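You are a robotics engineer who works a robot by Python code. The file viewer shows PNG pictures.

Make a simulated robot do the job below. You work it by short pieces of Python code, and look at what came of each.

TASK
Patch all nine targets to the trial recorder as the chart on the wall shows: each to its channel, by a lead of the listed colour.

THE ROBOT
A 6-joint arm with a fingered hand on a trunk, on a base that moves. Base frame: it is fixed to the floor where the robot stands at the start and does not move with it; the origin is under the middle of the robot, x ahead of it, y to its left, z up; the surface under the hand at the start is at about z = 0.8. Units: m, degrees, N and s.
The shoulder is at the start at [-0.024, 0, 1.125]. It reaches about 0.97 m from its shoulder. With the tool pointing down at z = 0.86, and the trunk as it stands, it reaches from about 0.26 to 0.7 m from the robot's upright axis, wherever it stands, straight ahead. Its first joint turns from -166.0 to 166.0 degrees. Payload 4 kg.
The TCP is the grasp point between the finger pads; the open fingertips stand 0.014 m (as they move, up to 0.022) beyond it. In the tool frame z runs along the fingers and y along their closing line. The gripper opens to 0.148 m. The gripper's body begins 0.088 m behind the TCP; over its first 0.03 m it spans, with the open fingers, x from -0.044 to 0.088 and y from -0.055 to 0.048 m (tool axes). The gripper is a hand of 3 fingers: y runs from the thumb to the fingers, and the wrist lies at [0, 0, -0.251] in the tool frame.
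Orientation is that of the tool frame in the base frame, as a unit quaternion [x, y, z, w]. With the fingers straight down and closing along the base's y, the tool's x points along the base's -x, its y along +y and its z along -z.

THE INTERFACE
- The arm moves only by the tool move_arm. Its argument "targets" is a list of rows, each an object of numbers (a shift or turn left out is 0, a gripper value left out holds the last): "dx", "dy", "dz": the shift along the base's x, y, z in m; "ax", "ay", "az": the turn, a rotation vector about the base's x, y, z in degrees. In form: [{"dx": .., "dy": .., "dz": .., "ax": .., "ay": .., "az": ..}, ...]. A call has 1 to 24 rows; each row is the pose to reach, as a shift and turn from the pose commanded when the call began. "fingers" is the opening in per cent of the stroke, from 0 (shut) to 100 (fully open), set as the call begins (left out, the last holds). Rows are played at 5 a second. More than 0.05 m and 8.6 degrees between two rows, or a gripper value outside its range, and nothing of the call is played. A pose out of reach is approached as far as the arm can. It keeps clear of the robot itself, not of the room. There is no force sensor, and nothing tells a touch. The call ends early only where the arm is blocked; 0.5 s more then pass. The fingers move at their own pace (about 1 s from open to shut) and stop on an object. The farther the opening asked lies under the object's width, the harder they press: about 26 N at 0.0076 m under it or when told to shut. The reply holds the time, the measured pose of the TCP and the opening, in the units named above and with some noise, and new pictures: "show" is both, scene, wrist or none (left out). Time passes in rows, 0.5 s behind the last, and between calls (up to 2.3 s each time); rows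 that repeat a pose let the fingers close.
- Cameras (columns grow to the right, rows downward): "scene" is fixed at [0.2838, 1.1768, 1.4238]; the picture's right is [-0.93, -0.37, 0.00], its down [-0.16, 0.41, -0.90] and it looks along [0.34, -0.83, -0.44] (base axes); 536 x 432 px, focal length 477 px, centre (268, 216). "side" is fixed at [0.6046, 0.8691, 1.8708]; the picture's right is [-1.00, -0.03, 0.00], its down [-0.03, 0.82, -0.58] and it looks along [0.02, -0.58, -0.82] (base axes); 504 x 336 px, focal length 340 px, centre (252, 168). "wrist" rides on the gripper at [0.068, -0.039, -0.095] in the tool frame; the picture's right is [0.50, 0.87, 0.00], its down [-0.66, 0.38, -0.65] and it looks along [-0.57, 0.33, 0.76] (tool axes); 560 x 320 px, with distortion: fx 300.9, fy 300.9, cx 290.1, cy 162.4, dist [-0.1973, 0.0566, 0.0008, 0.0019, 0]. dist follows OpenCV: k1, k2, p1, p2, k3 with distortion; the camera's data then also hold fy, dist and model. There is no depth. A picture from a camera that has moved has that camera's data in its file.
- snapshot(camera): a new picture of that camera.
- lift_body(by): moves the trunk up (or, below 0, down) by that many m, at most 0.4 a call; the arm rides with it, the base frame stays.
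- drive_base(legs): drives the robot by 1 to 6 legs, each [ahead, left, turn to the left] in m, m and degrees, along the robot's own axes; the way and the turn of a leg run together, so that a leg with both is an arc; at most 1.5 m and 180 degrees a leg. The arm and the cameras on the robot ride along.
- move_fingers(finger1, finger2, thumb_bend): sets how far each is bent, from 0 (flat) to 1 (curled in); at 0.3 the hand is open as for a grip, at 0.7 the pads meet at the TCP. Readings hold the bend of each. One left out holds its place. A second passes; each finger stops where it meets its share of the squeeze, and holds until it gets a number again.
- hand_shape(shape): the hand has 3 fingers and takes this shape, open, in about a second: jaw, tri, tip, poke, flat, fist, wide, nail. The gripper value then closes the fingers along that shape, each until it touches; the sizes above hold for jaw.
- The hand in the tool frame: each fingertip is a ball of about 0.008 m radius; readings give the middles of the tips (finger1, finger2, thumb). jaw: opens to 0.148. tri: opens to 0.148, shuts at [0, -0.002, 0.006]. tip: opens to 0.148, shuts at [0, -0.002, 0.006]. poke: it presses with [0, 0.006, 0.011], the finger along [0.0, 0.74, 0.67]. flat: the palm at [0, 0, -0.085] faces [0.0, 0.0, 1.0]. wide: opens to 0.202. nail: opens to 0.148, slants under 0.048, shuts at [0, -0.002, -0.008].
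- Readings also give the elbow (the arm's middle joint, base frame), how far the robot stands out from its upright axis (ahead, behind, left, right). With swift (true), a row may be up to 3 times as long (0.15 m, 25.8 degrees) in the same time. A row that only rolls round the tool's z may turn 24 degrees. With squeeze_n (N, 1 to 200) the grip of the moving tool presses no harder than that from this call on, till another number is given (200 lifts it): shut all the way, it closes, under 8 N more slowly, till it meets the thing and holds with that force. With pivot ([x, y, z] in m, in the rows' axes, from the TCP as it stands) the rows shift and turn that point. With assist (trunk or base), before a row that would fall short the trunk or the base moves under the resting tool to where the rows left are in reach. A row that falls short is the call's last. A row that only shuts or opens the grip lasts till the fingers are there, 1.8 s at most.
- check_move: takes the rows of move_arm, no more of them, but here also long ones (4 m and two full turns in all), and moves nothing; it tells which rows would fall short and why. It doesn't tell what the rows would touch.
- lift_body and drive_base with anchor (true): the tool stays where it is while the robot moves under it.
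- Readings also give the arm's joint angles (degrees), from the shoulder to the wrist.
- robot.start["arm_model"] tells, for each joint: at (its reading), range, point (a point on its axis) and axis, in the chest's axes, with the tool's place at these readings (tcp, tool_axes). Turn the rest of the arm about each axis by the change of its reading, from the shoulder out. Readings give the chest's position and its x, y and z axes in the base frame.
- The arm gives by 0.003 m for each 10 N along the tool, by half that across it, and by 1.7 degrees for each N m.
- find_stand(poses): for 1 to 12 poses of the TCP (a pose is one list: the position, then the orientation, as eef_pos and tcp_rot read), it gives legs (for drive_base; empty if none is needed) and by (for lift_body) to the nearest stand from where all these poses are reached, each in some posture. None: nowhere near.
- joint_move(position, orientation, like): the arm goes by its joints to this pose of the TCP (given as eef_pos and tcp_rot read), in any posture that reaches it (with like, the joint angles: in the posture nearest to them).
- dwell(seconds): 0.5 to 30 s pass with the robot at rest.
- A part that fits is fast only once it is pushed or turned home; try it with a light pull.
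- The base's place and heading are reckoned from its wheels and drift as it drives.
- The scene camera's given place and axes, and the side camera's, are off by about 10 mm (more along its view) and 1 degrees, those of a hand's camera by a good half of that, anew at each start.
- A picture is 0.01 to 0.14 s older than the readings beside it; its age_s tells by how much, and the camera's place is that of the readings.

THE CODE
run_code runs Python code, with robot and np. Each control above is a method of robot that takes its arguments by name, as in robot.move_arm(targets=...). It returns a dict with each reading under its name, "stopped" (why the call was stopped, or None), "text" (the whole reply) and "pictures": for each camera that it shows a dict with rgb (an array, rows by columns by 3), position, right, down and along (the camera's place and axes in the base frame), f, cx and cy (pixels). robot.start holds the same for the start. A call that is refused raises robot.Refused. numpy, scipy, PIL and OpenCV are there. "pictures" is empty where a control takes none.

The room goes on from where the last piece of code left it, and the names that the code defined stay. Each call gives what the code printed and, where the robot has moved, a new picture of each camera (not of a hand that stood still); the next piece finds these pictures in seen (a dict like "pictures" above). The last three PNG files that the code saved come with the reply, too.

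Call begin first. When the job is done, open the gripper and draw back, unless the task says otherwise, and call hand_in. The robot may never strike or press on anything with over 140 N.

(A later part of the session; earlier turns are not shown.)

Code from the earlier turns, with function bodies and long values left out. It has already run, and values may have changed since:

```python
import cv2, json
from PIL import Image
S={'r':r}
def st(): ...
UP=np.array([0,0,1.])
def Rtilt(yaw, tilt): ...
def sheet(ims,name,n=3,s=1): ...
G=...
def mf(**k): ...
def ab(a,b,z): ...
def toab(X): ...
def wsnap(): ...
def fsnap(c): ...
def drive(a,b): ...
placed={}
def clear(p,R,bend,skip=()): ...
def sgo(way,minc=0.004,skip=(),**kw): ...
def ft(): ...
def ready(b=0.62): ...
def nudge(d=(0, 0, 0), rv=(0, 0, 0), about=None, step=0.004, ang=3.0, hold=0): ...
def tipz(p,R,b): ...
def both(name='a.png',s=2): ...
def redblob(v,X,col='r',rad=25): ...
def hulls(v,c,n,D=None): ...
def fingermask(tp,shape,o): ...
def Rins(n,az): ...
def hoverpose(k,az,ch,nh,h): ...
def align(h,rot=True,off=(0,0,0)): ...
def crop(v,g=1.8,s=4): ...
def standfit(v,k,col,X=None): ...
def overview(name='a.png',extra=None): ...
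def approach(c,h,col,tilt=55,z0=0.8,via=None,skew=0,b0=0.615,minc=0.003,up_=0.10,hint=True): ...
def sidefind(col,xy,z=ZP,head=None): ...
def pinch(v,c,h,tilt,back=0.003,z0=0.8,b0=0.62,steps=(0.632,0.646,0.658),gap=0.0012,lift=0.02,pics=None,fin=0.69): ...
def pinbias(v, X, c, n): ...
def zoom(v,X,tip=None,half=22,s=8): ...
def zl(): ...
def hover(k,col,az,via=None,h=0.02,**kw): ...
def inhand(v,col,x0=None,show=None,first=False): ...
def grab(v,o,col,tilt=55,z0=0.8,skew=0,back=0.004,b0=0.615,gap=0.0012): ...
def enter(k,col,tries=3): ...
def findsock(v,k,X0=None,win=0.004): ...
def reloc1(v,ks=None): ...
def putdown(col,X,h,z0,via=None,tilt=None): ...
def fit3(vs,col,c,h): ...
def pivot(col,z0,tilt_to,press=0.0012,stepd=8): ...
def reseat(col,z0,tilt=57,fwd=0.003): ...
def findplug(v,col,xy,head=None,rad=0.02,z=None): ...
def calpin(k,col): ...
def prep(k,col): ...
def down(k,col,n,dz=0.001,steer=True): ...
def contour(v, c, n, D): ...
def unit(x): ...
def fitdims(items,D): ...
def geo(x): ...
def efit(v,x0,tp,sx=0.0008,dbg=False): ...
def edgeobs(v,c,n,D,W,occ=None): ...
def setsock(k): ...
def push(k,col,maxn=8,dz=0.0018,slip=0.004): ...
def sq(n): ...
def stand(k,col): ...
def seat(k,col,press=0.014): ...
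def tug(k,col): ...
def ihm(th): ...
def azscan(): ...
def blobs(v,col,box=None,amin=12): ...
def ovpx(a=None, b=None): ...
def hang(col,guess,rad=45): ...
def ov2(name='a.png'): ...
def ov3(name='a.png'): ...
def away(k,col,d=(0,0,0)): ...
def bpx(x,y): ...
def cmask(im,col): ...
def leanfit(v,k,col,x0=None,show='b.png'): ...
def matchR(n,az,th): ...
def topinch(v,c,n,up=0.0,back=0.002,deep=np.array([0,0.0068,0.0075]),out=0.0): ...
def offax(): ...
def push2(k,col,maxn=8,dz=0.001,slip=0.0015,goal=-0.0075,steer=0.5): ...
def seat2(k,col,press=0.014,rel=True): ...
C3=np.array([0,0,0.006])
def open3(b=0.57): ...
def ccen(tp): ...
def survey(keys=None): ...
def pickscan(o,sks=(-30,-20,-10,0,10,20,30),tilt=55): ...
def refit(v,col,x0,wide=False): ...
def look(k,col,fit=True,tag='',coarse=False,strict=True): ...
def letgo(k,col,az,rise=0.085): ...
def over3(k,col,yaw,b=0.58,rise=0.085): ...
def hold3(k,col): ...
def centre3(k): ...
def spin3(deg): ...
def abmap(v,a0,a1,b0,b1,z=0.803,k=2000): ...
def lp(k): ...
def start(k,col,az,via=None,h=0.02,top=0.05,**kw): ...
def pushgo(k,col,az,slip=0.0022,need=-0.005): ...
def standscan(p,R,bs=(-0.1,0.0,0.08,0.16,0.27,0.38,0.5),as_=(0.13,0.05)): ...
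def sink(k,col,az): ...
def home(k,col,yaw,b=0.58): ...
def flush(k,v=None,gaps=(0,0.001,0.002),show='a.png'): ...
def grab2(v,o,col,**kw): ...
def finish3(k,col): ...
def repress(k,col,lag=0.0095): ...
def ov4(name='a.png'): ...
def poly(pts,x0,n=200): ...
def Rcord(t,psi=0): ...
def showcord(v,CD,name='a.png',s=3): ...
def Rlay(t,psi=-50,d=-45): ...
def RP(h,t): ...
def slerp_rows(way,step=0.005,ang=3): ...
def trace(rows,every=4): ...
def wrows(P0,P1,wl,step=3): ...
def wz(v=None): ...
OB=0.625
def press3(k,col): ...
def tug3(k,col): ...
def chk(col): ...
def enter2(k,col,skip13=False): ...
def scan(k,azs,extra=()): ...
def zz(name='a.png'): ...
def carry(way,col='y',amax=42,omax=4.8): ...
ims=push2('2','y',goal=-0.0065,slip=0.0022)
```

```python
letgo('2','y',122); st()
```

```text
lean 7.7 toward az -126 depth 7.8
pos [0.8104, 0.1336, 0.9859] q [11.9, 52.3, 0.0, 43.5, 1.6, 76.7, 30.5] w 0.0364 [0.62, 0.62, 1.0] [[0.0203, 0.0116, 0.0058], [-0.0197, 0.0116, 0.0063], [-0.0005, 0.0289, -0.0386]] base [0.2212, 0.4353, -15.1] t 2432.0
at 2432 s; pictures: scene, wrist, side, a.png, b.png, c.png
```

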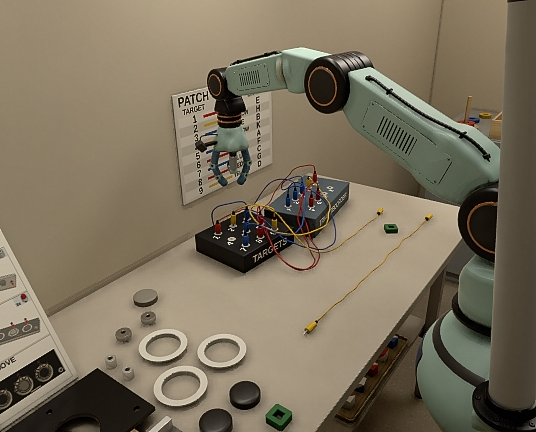

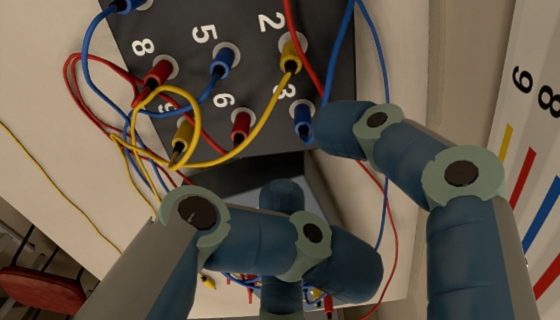

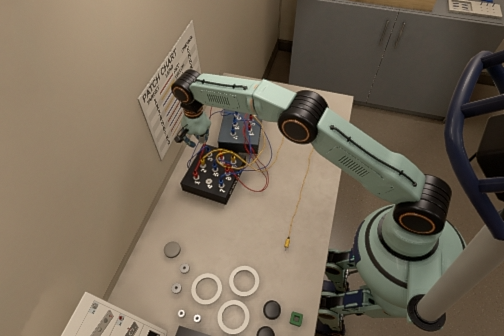

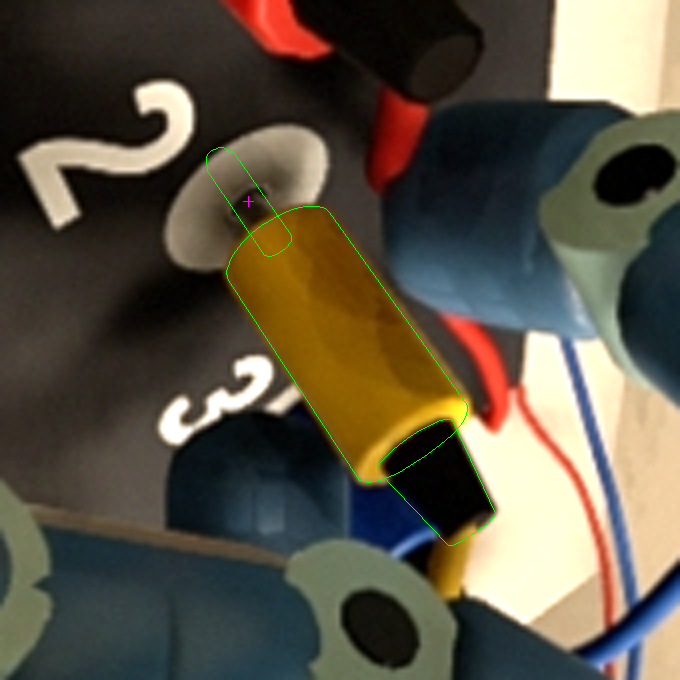

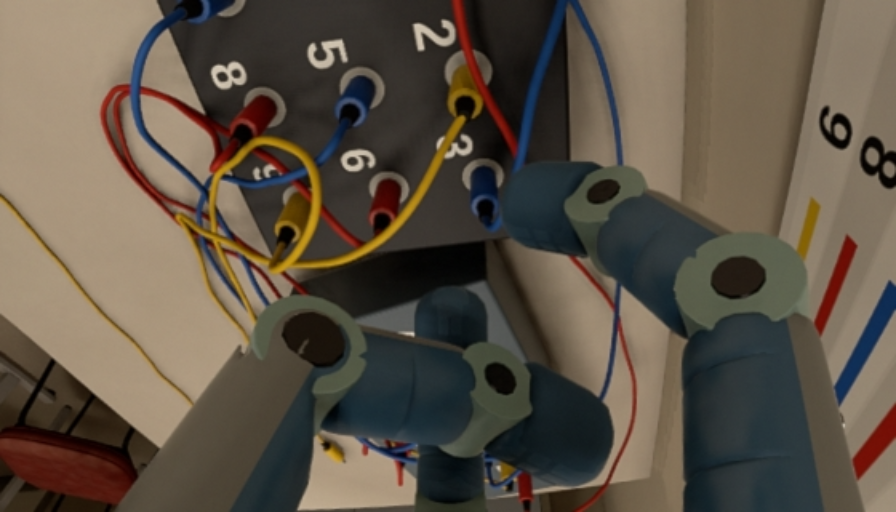

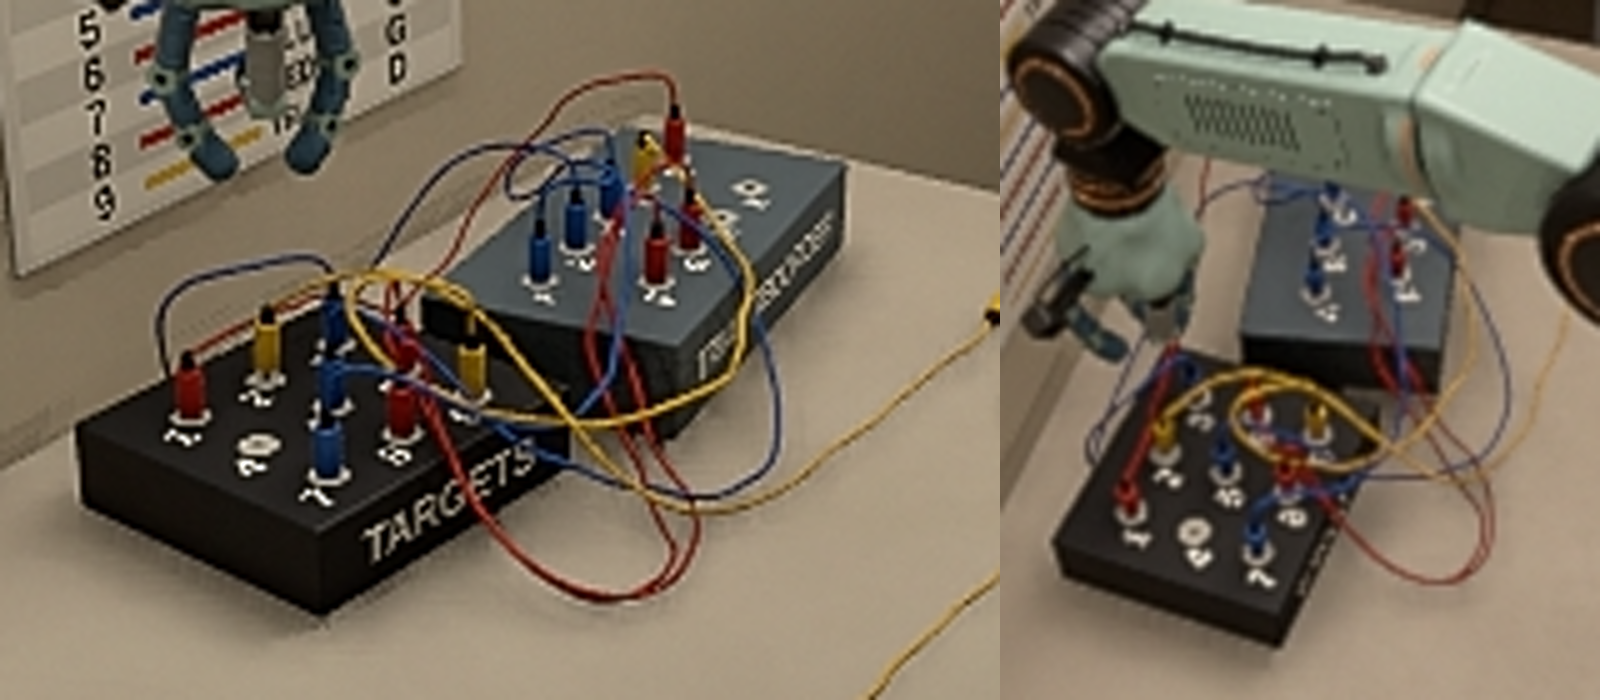

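```python
print(OB)
for yaw in (130,140,145,150,160,170,175,180,190):
    R=Rtilt(yaw,0); print(yaw, [clear(G['2']+UP*h-R@C3,R,[b]*3) for b,h in ((0.64,0.04),(0.69,0.031),(0.64,0.022))])
```

```text
0.625
130 [{'3': 0.0086, '5': 0.0146}, {'tbox': 0.0233, '3': 0.0142, '5': 0.0177}, {'tbox': 0.0143, '3': 0.0013, '5': 0.0114}]
140 [{'3': 0.0098, '5': 0.0097}, {'tbox': 0.0233, '3': 0.0151, '5': 0.0137}, {'tbox': 0.0143, '3': 0.0033, '5': 0.0055}]
145 [{'3': 0.0113, '5': 0.0075}, {'tbox': 0.0233, '3': 0.0162, '5': 0.0121}, {'tbox': 0.0143, '1': 0.0243, '3': 0.0056, '5': 0.0022}]
150 [{'1': 0.0247, '3': 0.0133, '5': 0.0058}, {'tbox': 0.0233, '3': 0.0177, '5': 0.0109}, {'tbox': 0.0143, '1': 0.0216, '3': 0.0085, '5': -0.0006}]
160 [{'1': 0.0192, '3': 0.0183, '5': 0.0042}, {'tbox': 0.0233, '1': 0.0223, '3': 0.0216, '5': 0.0098}, {'tbox': 0.0143, '1': 0.016, '3': 0.0152, '5': -0.0033}]
170 [{'1': 0.0141, '3': 0.0239, '5': 0.0055}, {'tbox': 0.0233, '1': 0.0183, '5': 0.0107}, {'tbox': 0.0143, '1': 0.0094, '3': 0.0208, '5': -0.0011}]
175 [{'1': 0.012, '5': 0.0071}, {'tbox': 0.0233, '1': 0.0167, '5': 0.0118}, {'tbox': 0.0143, '1': 0.0065, '3': 0.0235, '5': 0.0016}]
180 [{'1': 0.0104, '5': 0.0091}, {'tbox': 0.0233, '1': 0.0156, '5': 0.0133}, {'tbox': 0.0143, '1': 0.004, '5': 0.0047}]
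190 [{'1': 0.0089, '5': 0.014}, {'tbox': 0.0233, '1': 0.0145, '5': 0.0172}, {'tbox': 0.0143, '1': 0.0016, '6': 0.0239, '5': 0.0109}]
at 2432 s; pictures: none, as the robot has not moved
```

```python
over3('2','y',176,0.64)
```

```text
{'1': 0.0094, '5': 0.0046}
reloc 1 [ 0.8 -0.7  0. ]
lean 5.2 toward az -129 depth 8.1
at 2443 s; pictures: scene, wrist, side, b.png, c.png
```

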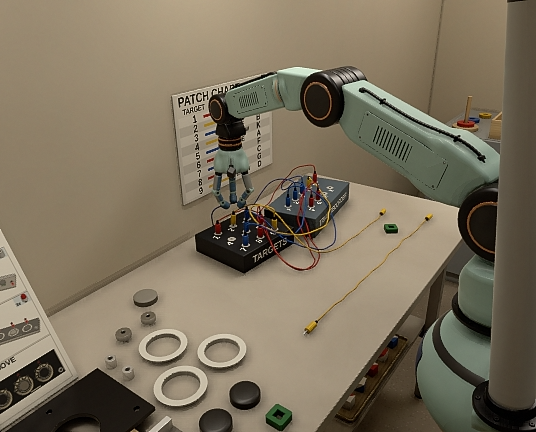

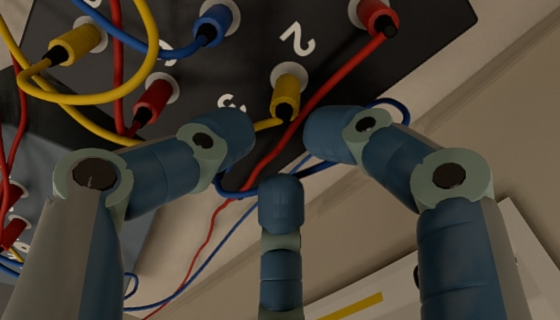

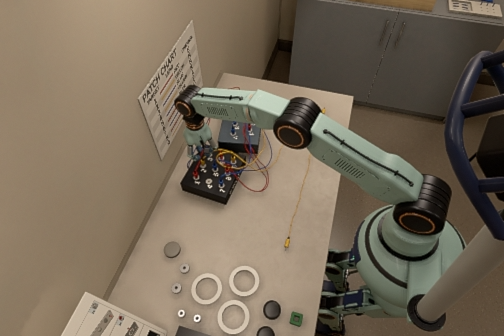

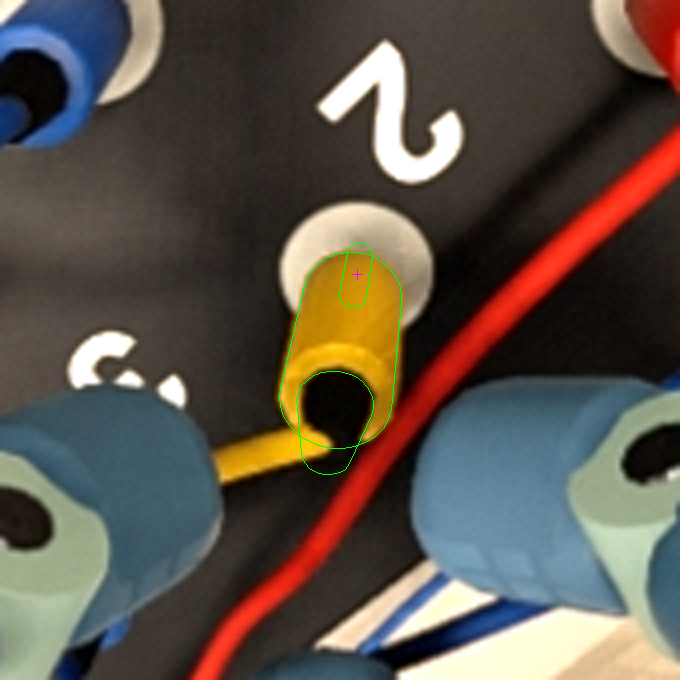

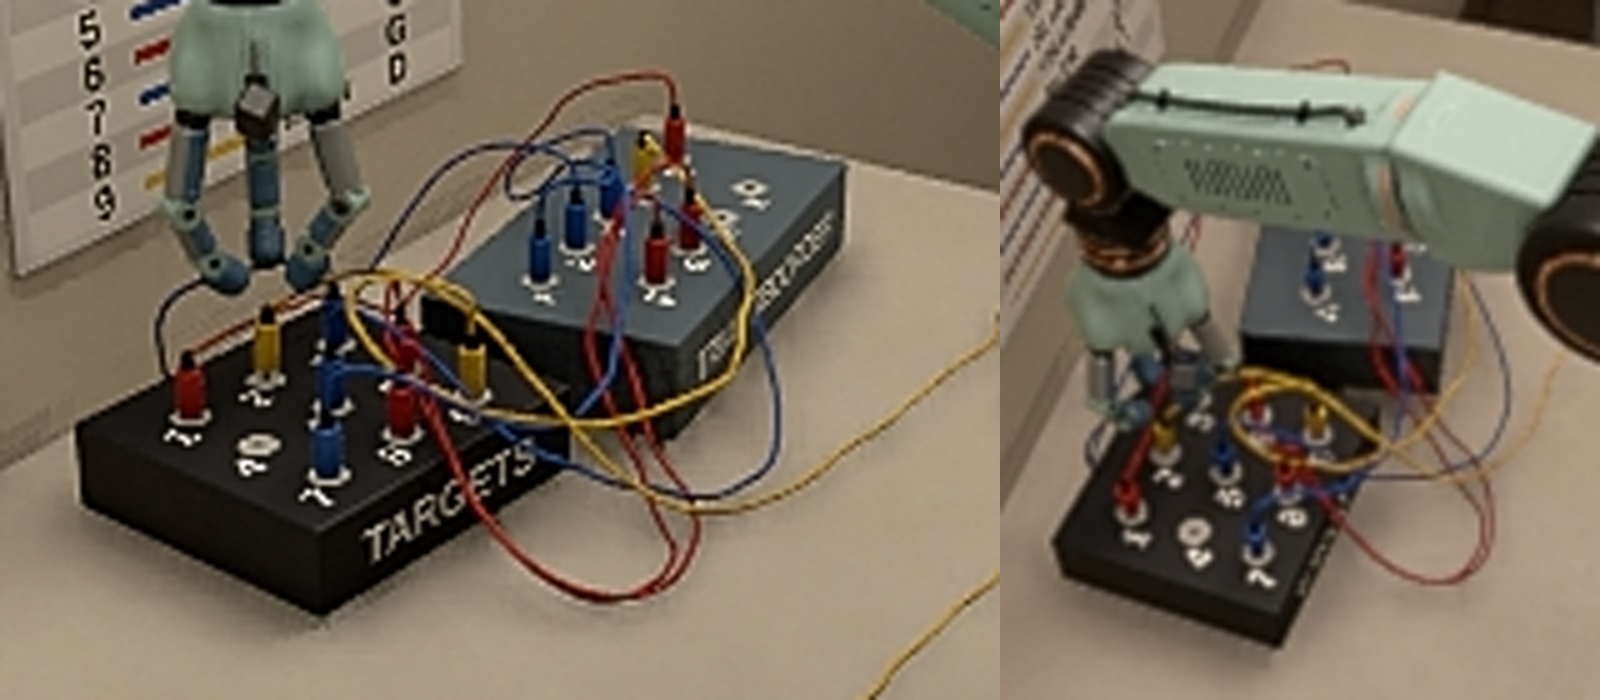

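```python
v,c,n,x,X=S['lf']; p,R=v['tool']; B=c-n*0.0135+UP*0.0085; nudge(B-(p+R@C3),step=0.004); sq(8); a=wsnap()['rgb']
for b in (0.655,0.675,0.70): mf(finger1=b,finger2=b,thumb_bend=b)
ft(); centre3('2')
sheet([cv2.resize(i[40:240,170:400],None,fx=3.5,fy=3.5,interpolation=cv2.INTER_CUBIC) for i in (a,wsnap()['rgb'])],'b.png',2,1)
```

```text
[0.67, 0.68, 0.7] [[0.0101, 0.0052, 0.0075], [-0.0078, 0.0044, 0.008], [-0.0002, -0.0081, 0.0064]]
hold at [ 0.6 -1.7 41.4]
at 2452 s; pictures: scene, wrist, side, b.png
```

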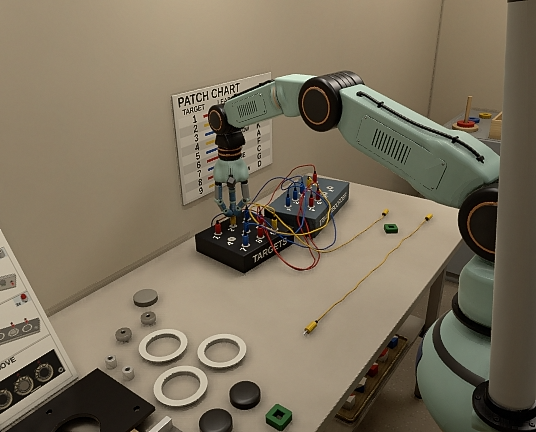

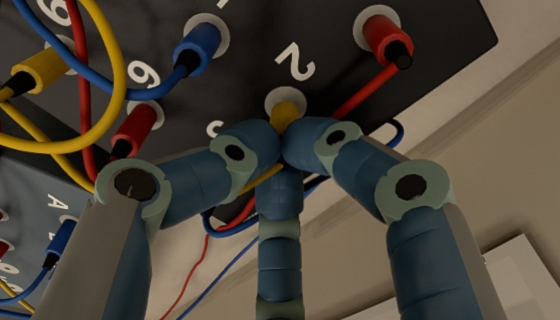

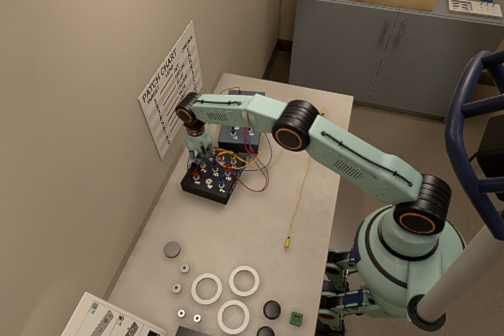

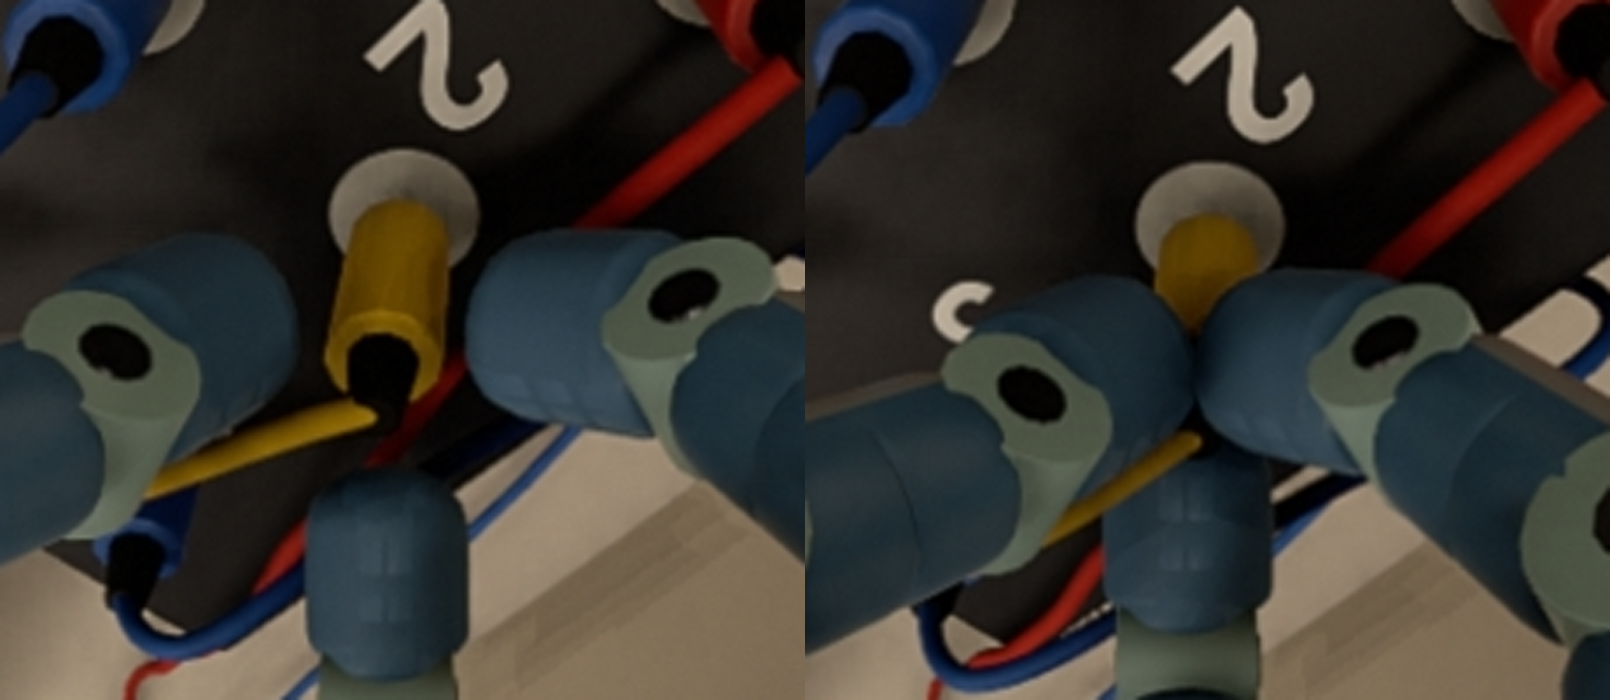

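```python
def tug4(k,col,h=0.025):
    X=S['seatX']; p,R=wsnap()['tool']; print('tug clearance',clear(X+UP*h-R@C3,R,[OB]*3)); nudge(X+UP*h-(p+R@C3),step=0.004); sq(3)
    for b in (0.655,0.67): mf(finger1=b,finger2=b,thumb_bend=b)
    ft(); nudge(UP*0.004,step=0.002); ft()
    mf(finger1=0.645,finger2=0.645,thumb_bend=0.645); mf(finger1=OB,finger2=OB,thumb_bend=OB); sq(13); nudge(UP*0.010)
    v,g,X,i2=stand(k,col); print('gap after pull',g); Image.fromarray(i2).save('a.png'); return g
OB=0.637
g,he=press3('2','y')
if g<0.0022 and he<0.0355:
    g=tug4('2','y'); flush('2')
    if g<0.0022: placed['2']='y'; nudge(UP*0.06,step=0.008); nudge(UP*0.07,step=0.015); ov4('c.png')
OB=0.625; print(placed)
```

```text
moved [1.0, 1.7, 2.5, 7.2, 7.9, 8.3] tips end at 33.1
[0.7, 0.69, 0.7] [[0.0089, 0.0028, 0.0066], [-0.0082, 0.0056, 0.006], [0.0006, -0.0093, 0.0064]]
gap 0.0005
tug clearance {'tbox': 0.0179, '1': 0.0062, '5': 0.0029}
[0.66, 0.66, 0.67] [[0.0126, 0.0065, 0.0053], [-0.0141, 0.0082, 0.0059], [-0.0004, -0.0142, 0.0062]]
[0.67, 0.66, 0.67] [[0.0121, 0.0066, 0.0057], [-0.0127, 0.0081, 0.0076], [-0.0004, -0.0142, 0.0062]]
gap after pull 0.00075
{'1': 'r', 'E': 'r', 'B': 'b', '3': 'b', 'F': 'r', '6': 'r', 'G': 'r', '8': 'r', 'A': 'b', '5': 'b', 'C': 'b', '7': 'b', '9': 'y', 'D': 'y', '2': 'y'}
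at 2473 s; pictures: scene, wrist, side, b.png, a.png, c.png
```

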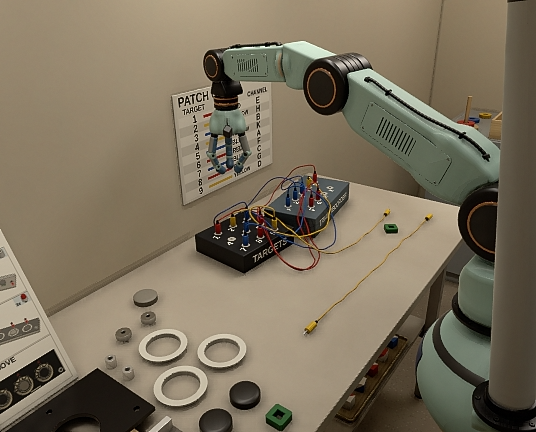

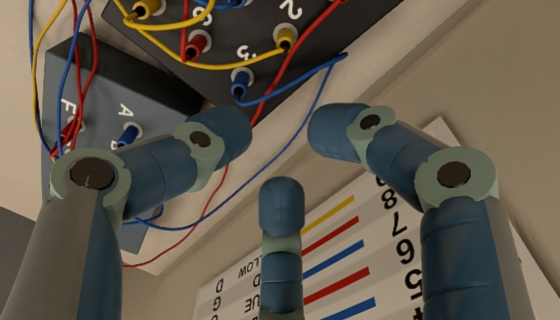

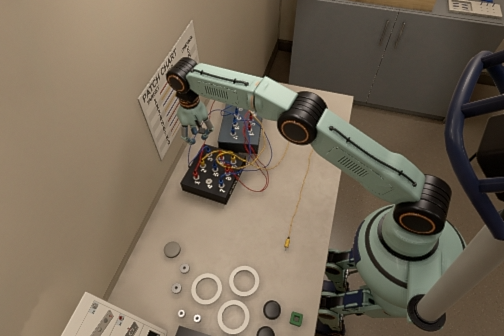

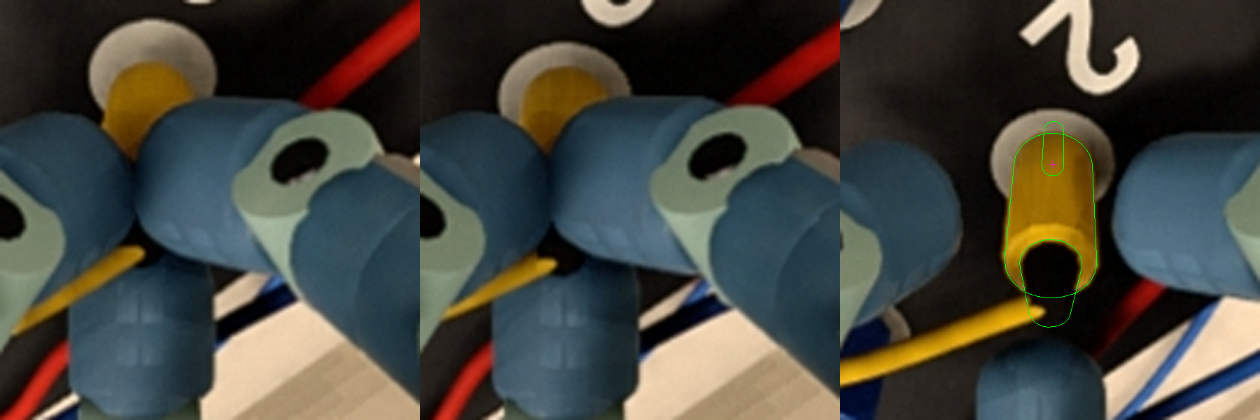

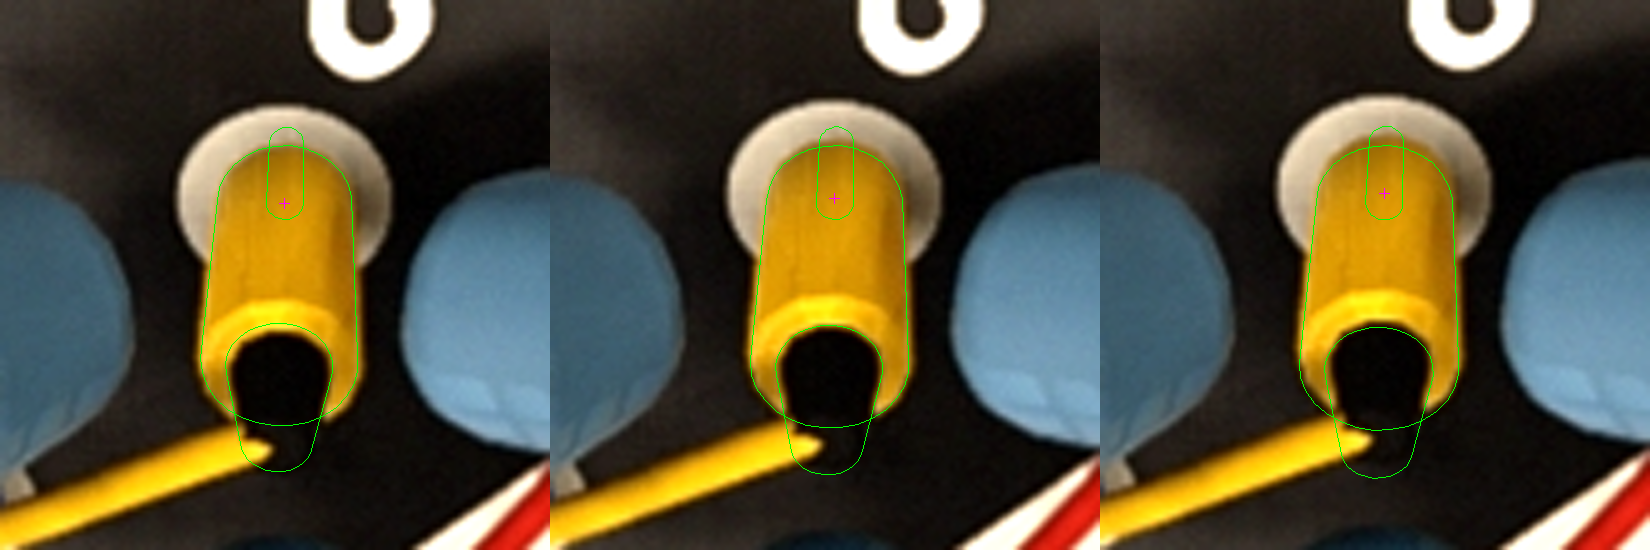

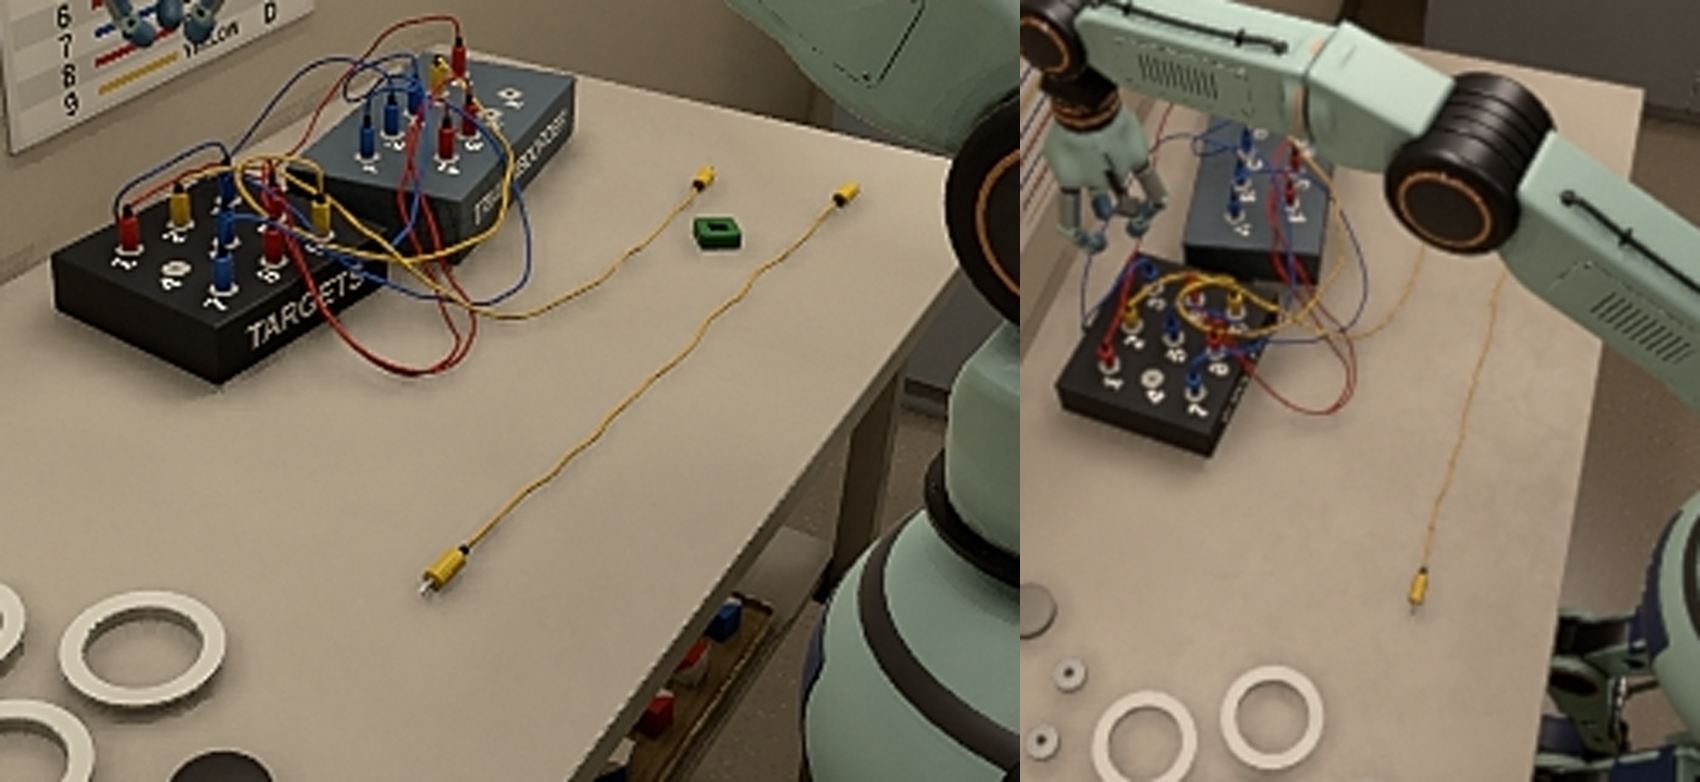

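```python
sgo([(ab(0.62,0.42,1.10),Rtilt(120,0))]); ready(0.615); drive(0.11,0.14); v=wsnap(); reloc1(v); v=wsnap()
oR=findplug(v,'y',ab(0.475,-0.035,0)[:2],-104,rad=0.03); print(oR,None if oR is None else toab(oR[0]))
vs=fsnap('side'); sheet([abmap(v,0.35,0.65,-0.2,0.2,z=0.806),abmap(vs,0.35,0.65,-0.2,0.2,z=0.806)],'a.png',2,1)
if oR: pickscan(oR,(-30,-20,-10,0,10))
```

```text
drive [[0.010615228720554275, -0.34229112728267685, 0]] None (array([0.104 , 0.1467]), np.float64(-15.542448612459655))
reloc 2 [2.2 0.9 0. ]
(array([ 0.4501, -0.1772,  0.8065]), np.float64(-98.81748421233361)) [ 0.48   -0.0597  0.8065]
-30 [  1.  51. 103. -58.  63. -18.] True {'F': 0.0209, 'nut': 0.0053}
-20 [ -0.  49. 110. -68.  59. -14.] True {'nut': 0.0011}
-10 [ -1.  48. 117. -81.  56.  -9.] True {'nut': 0.0024}
0 [ -1.  47. 124. -94.  55.  -2.] True {'nut': 0.0063}
10 [  -0.   46.  130. -109.   56.    5.] True {'nut': 0.0116}
at 2484 s; pictures: scene, wrist, side, a.png
```

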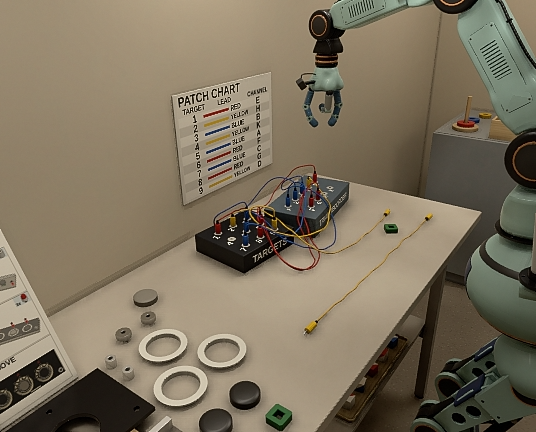

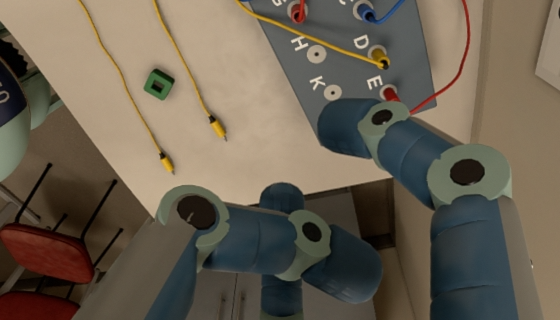

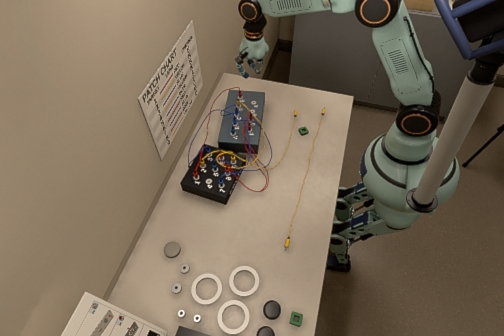

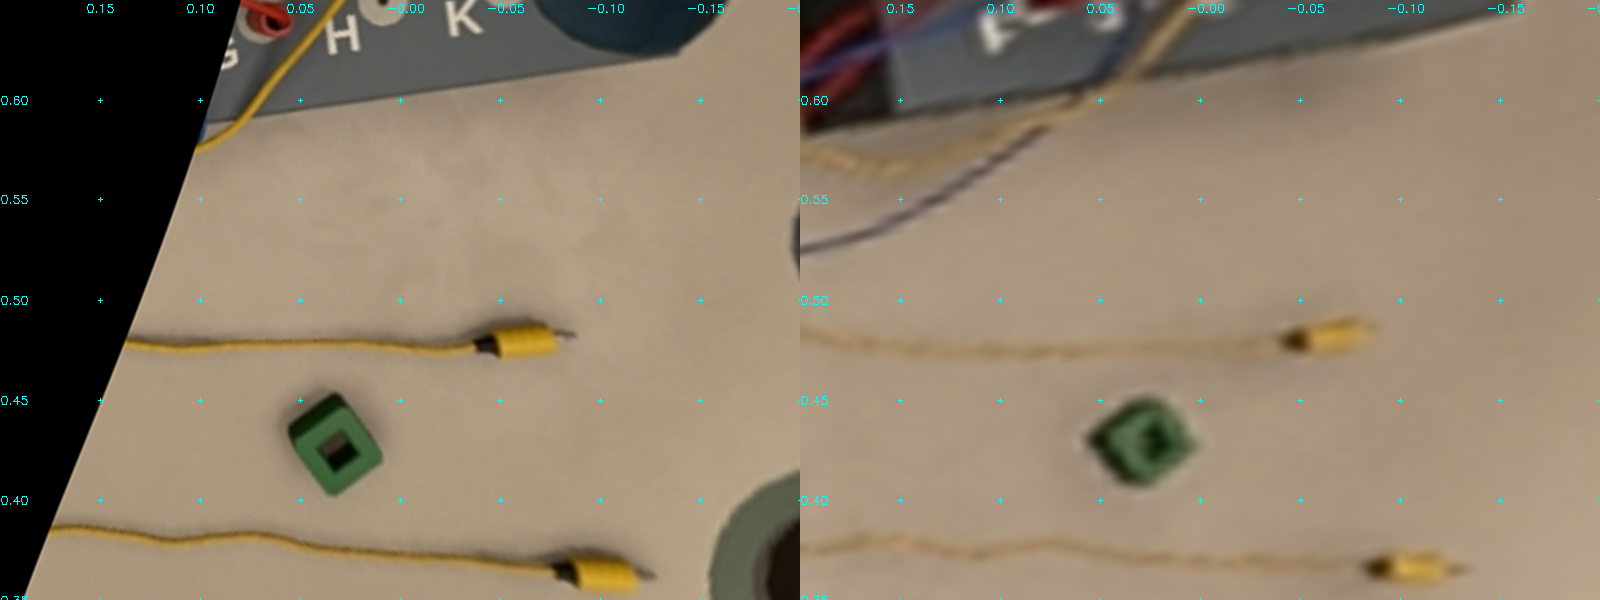

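```python
v,o=approach(oR[0],oR[1],'y',via=[(ab(0.52,-0.03,1.05),RP(-100,30))],skew=3,up_=0.10)
```

```text
pos [0.4467, -0.1824, 0.8296] q [-0.6, 45.4, 0.0, 126.4, -98.5, 54.9, -0.8] w 0.0368 [0.61, 0.61, 0.99] [[0.0222, 0.0132, 0.0057], [-0.0207, 0.0128, 0.0059], [-0.0003, 0.028, -0.038]] base [0.1382, 0.11, -15.8] t 2492.3
plug (array([ 0.4487, -0.1789,  0.806 ]), np.float64(-97.72441499556787)) {'table': -0.0021, 'nut': 0.0074}
at 2492 s; pictures: scene, wrist, side, b.png
```

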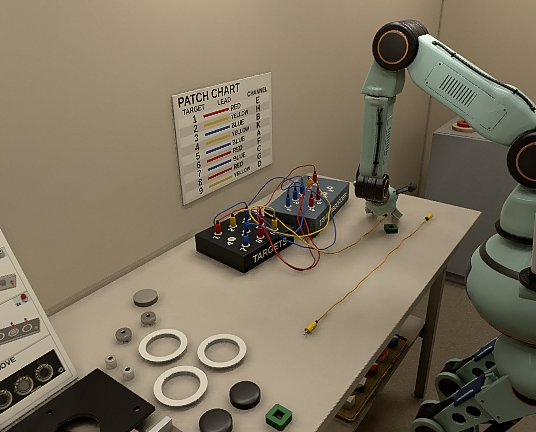

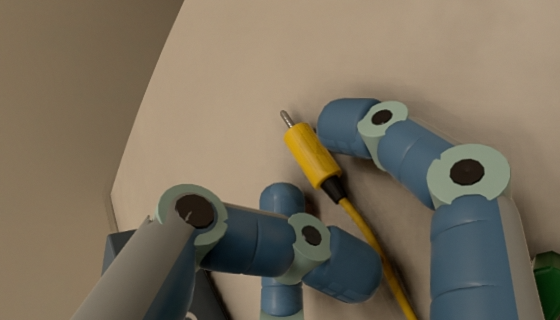

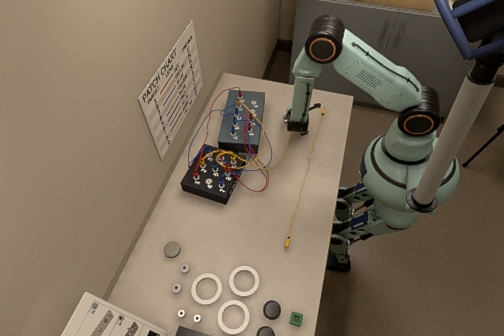

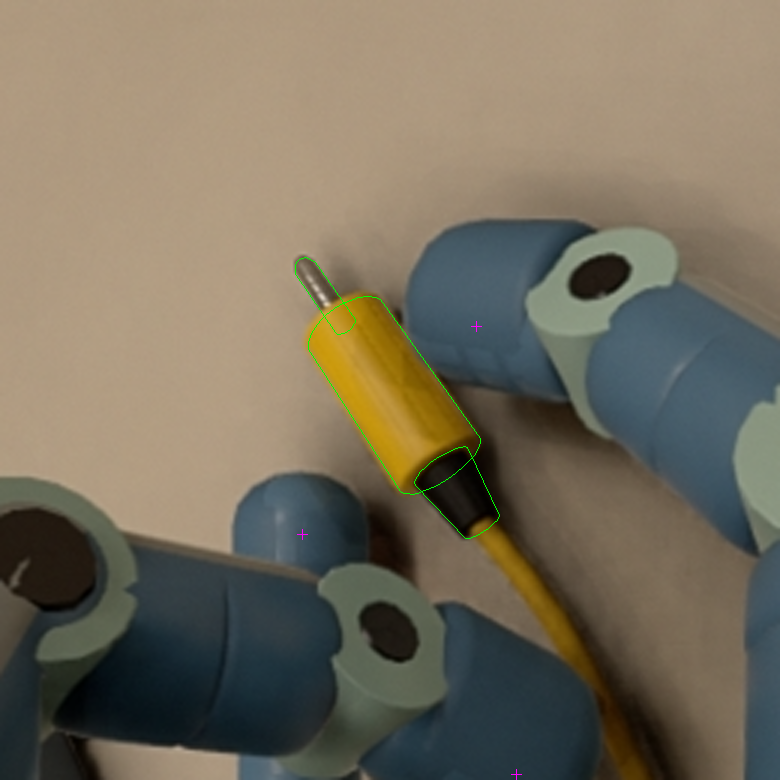

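```python
ok=grab2(v,o,'y',skew=0,back=0.004,gap=0.0); print(offax())
```

```text
[[ 22.6  11.8   6.1 -20.2  11.5   6. ]
 [ 19.6  10.9   6.4 -17.9   9.2   5.8]
 [ 17.7   8.8   5.6 -16.2   8.5   5.7]
 [ 14.8   7.9   6.4 -15.2   7.5   5.9]
 [ 13.2   6.8   7.8 -12.6   6.5   7.9]
 [ 11.6   7.4   8.1 -12.6   6.9   8. ]]
in hand [-0.0007  0.0072  0.0146] [36.2 -0.5] tips along -0.0053 off axis 0.0039 sep 0.0242
True [0.0002 0.0067 0.0136] [34.8683 -2.5422] {'sd': np.float64(0.00030520897027762903), 'n': 40, 'tot': 42}
(np.float64(2.8), np.float64(4.8), np.float64(24.2))
at 2501 s; pictures: scene, wrist, side, a.png, b.png
```

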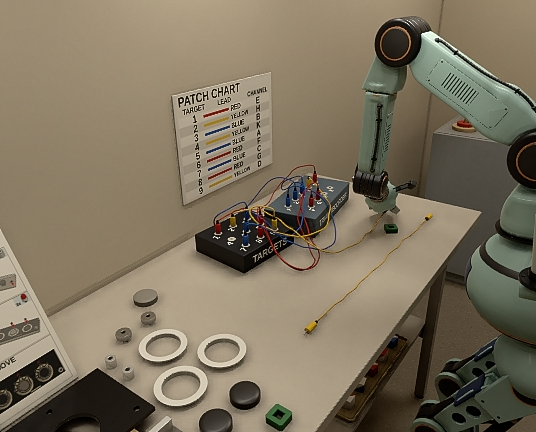

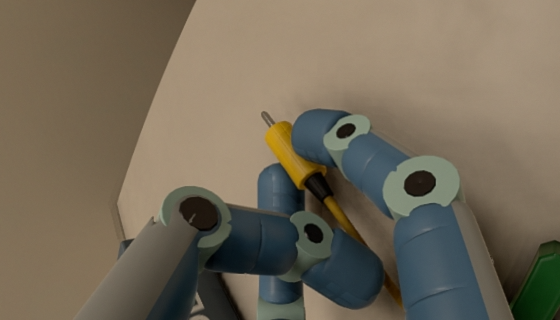

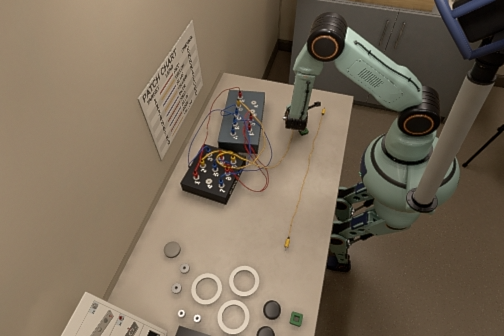

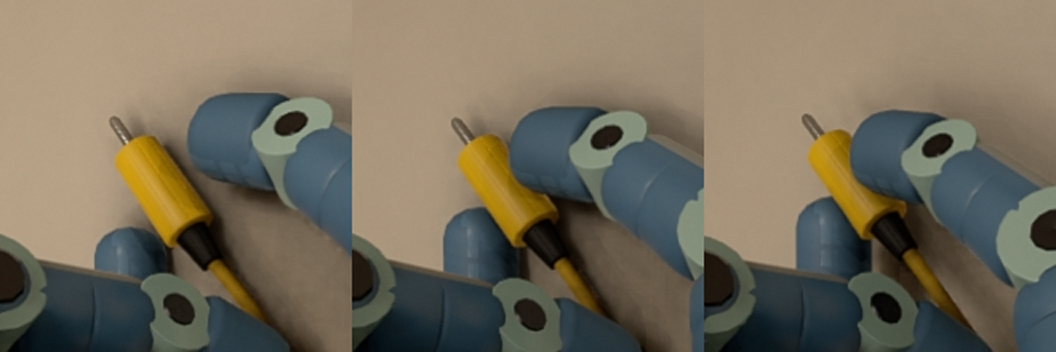

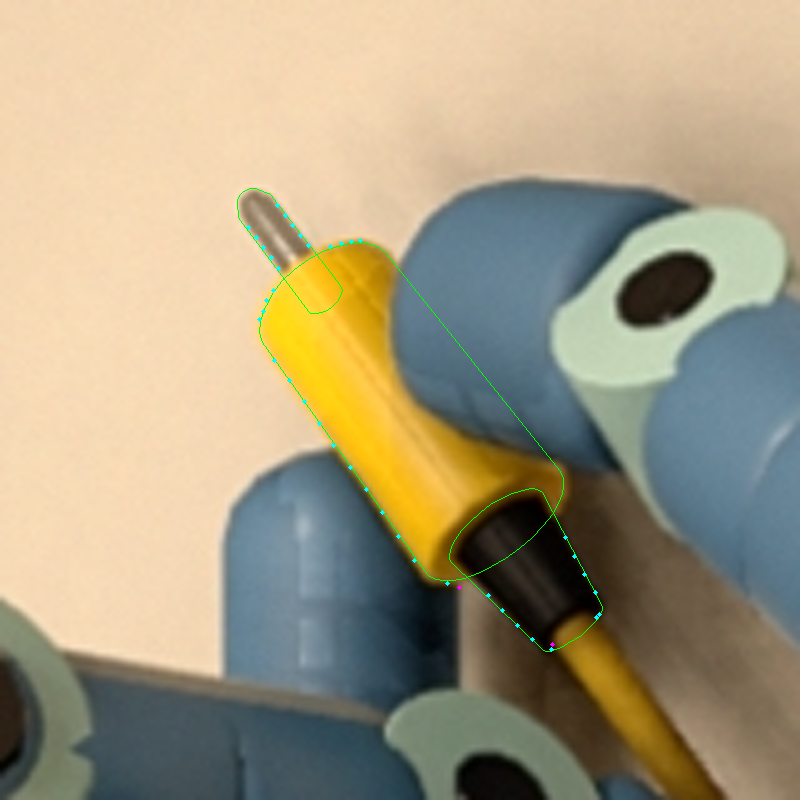

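```python
ok=carry([(ab(0.51,-0.06,0.91),RP(-95,52)),(ab(0.58,-0.055,0.96),RP(-88,48)),(ab(0.65,-0.04,0.975),RP(-85,45))]); ov4('a.png')
```

```text
grip [-0.1  6.9 14. ] [37.1 -1.5] 41 42 [3.4, 4.9, 24.2]
grip [ 0.3  6.7 13.7] [35.4 -2.9] 42 42 [2.9, 4.8, 24.2]
off by [0.002  0.002  0.0012] 0.2
grip [ 0.   6.8 14. ] [36.4 -2.5] 42 42 [3.3, 5.0, 24.2]
at 2506 s; pictures: scene, wrist, side, a.png
```

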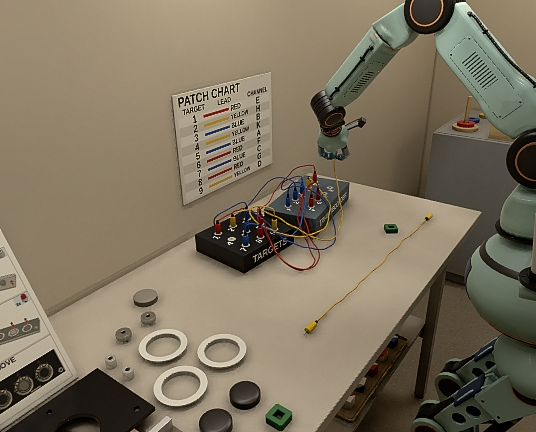

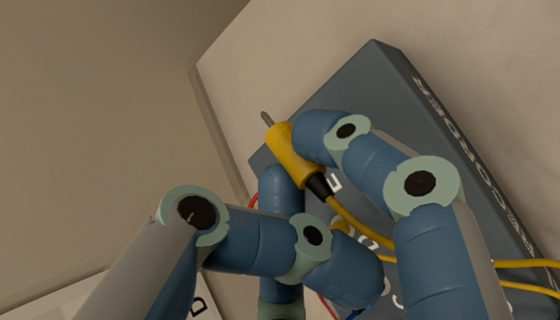

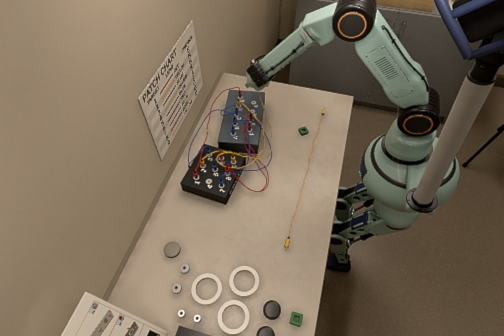

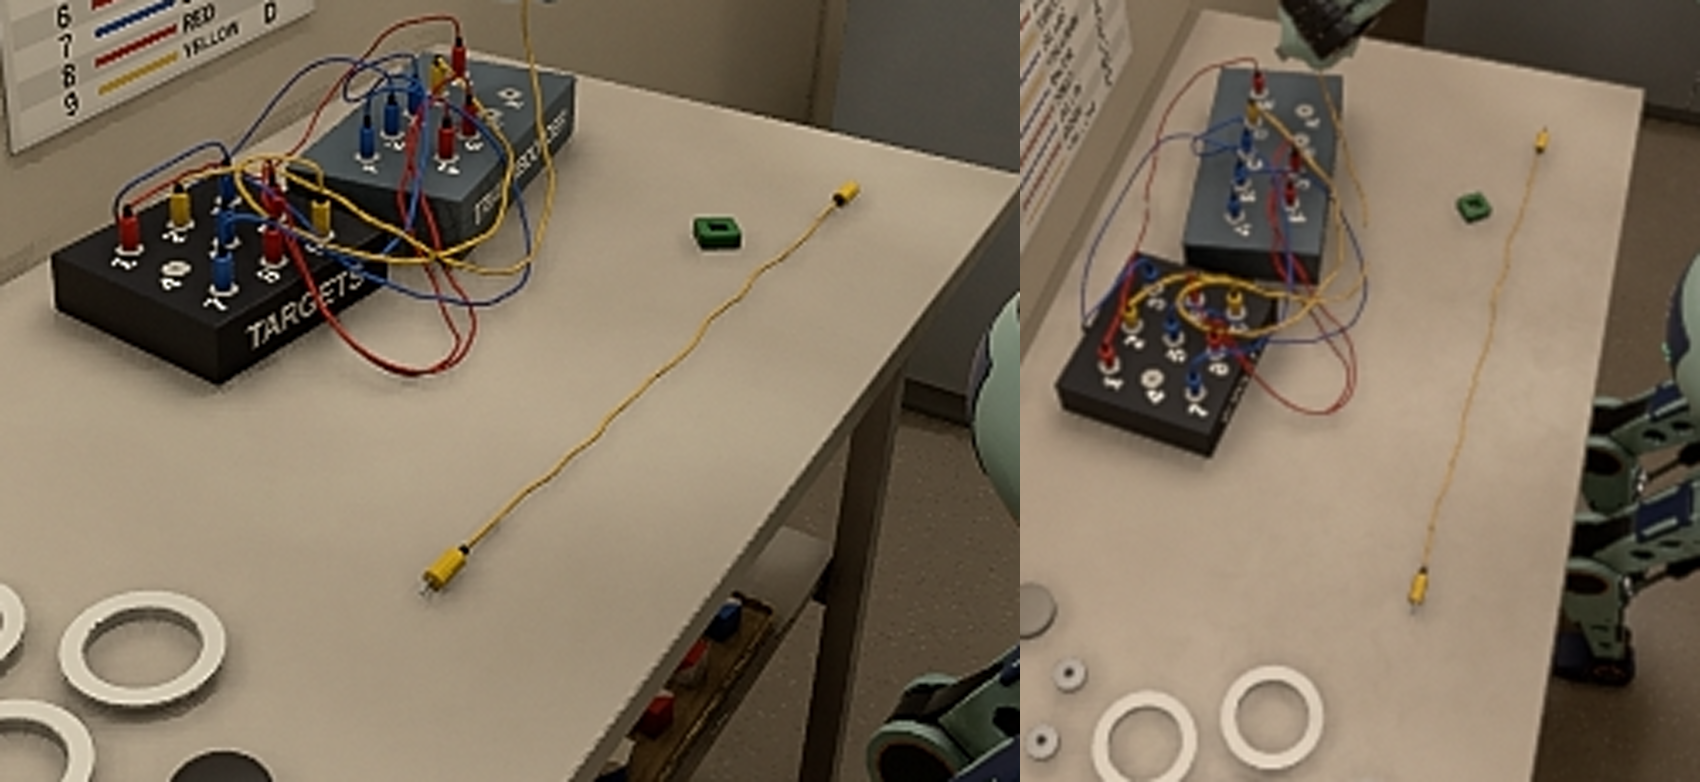

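```python
ok=carry([(ab(0.645,-0.01,0.955),RP(-92,25)),(ab(0.645,0.005,0.935),RP(-97,5)),(ab(0.647,0.015,0.928),RP(-100,-15))],amax=43,omax=5.0)
if ok:
    p,R=hoverpose('H',258,*S['ih'][:2],0.028); ok=carry([(p,R)],amax=44,omax=5.2)
st(); zz()
```

```text
grip [ 0.1  6.8 14. ] [38.8 -1.1] 41 43 [3.8, 4.7, 24.1]
grip [-0.   6.8 14.1] [38.3 -1.9] 42 42 [3.8, 4.7, 24.1]
grip [-0.   6.8 14. ] [38.5 -2.2] 41 41 [3.6, 5.1, 23.0]
grip [-0.   7.  14.3] [36.2 -2.6] 41 42 [3.7, 6.3, 23.7]
pos [0.632, -0.1551, 0.926] q [25.9, 50.9, 0.0, 67.7, 37.0, 79.1, -131.6] w 0.0387 [0.66, 0.66, 1.0] [[0.0116, 0.0074, 0.0081], [-0.012, 0.008, 0.0061], [0.0001, 0.0284, -0.04]] base [0.1382, 0.11, -15.8] t 2514.0
at 2514 s; pictures: scene, wrist, side, a.png
```

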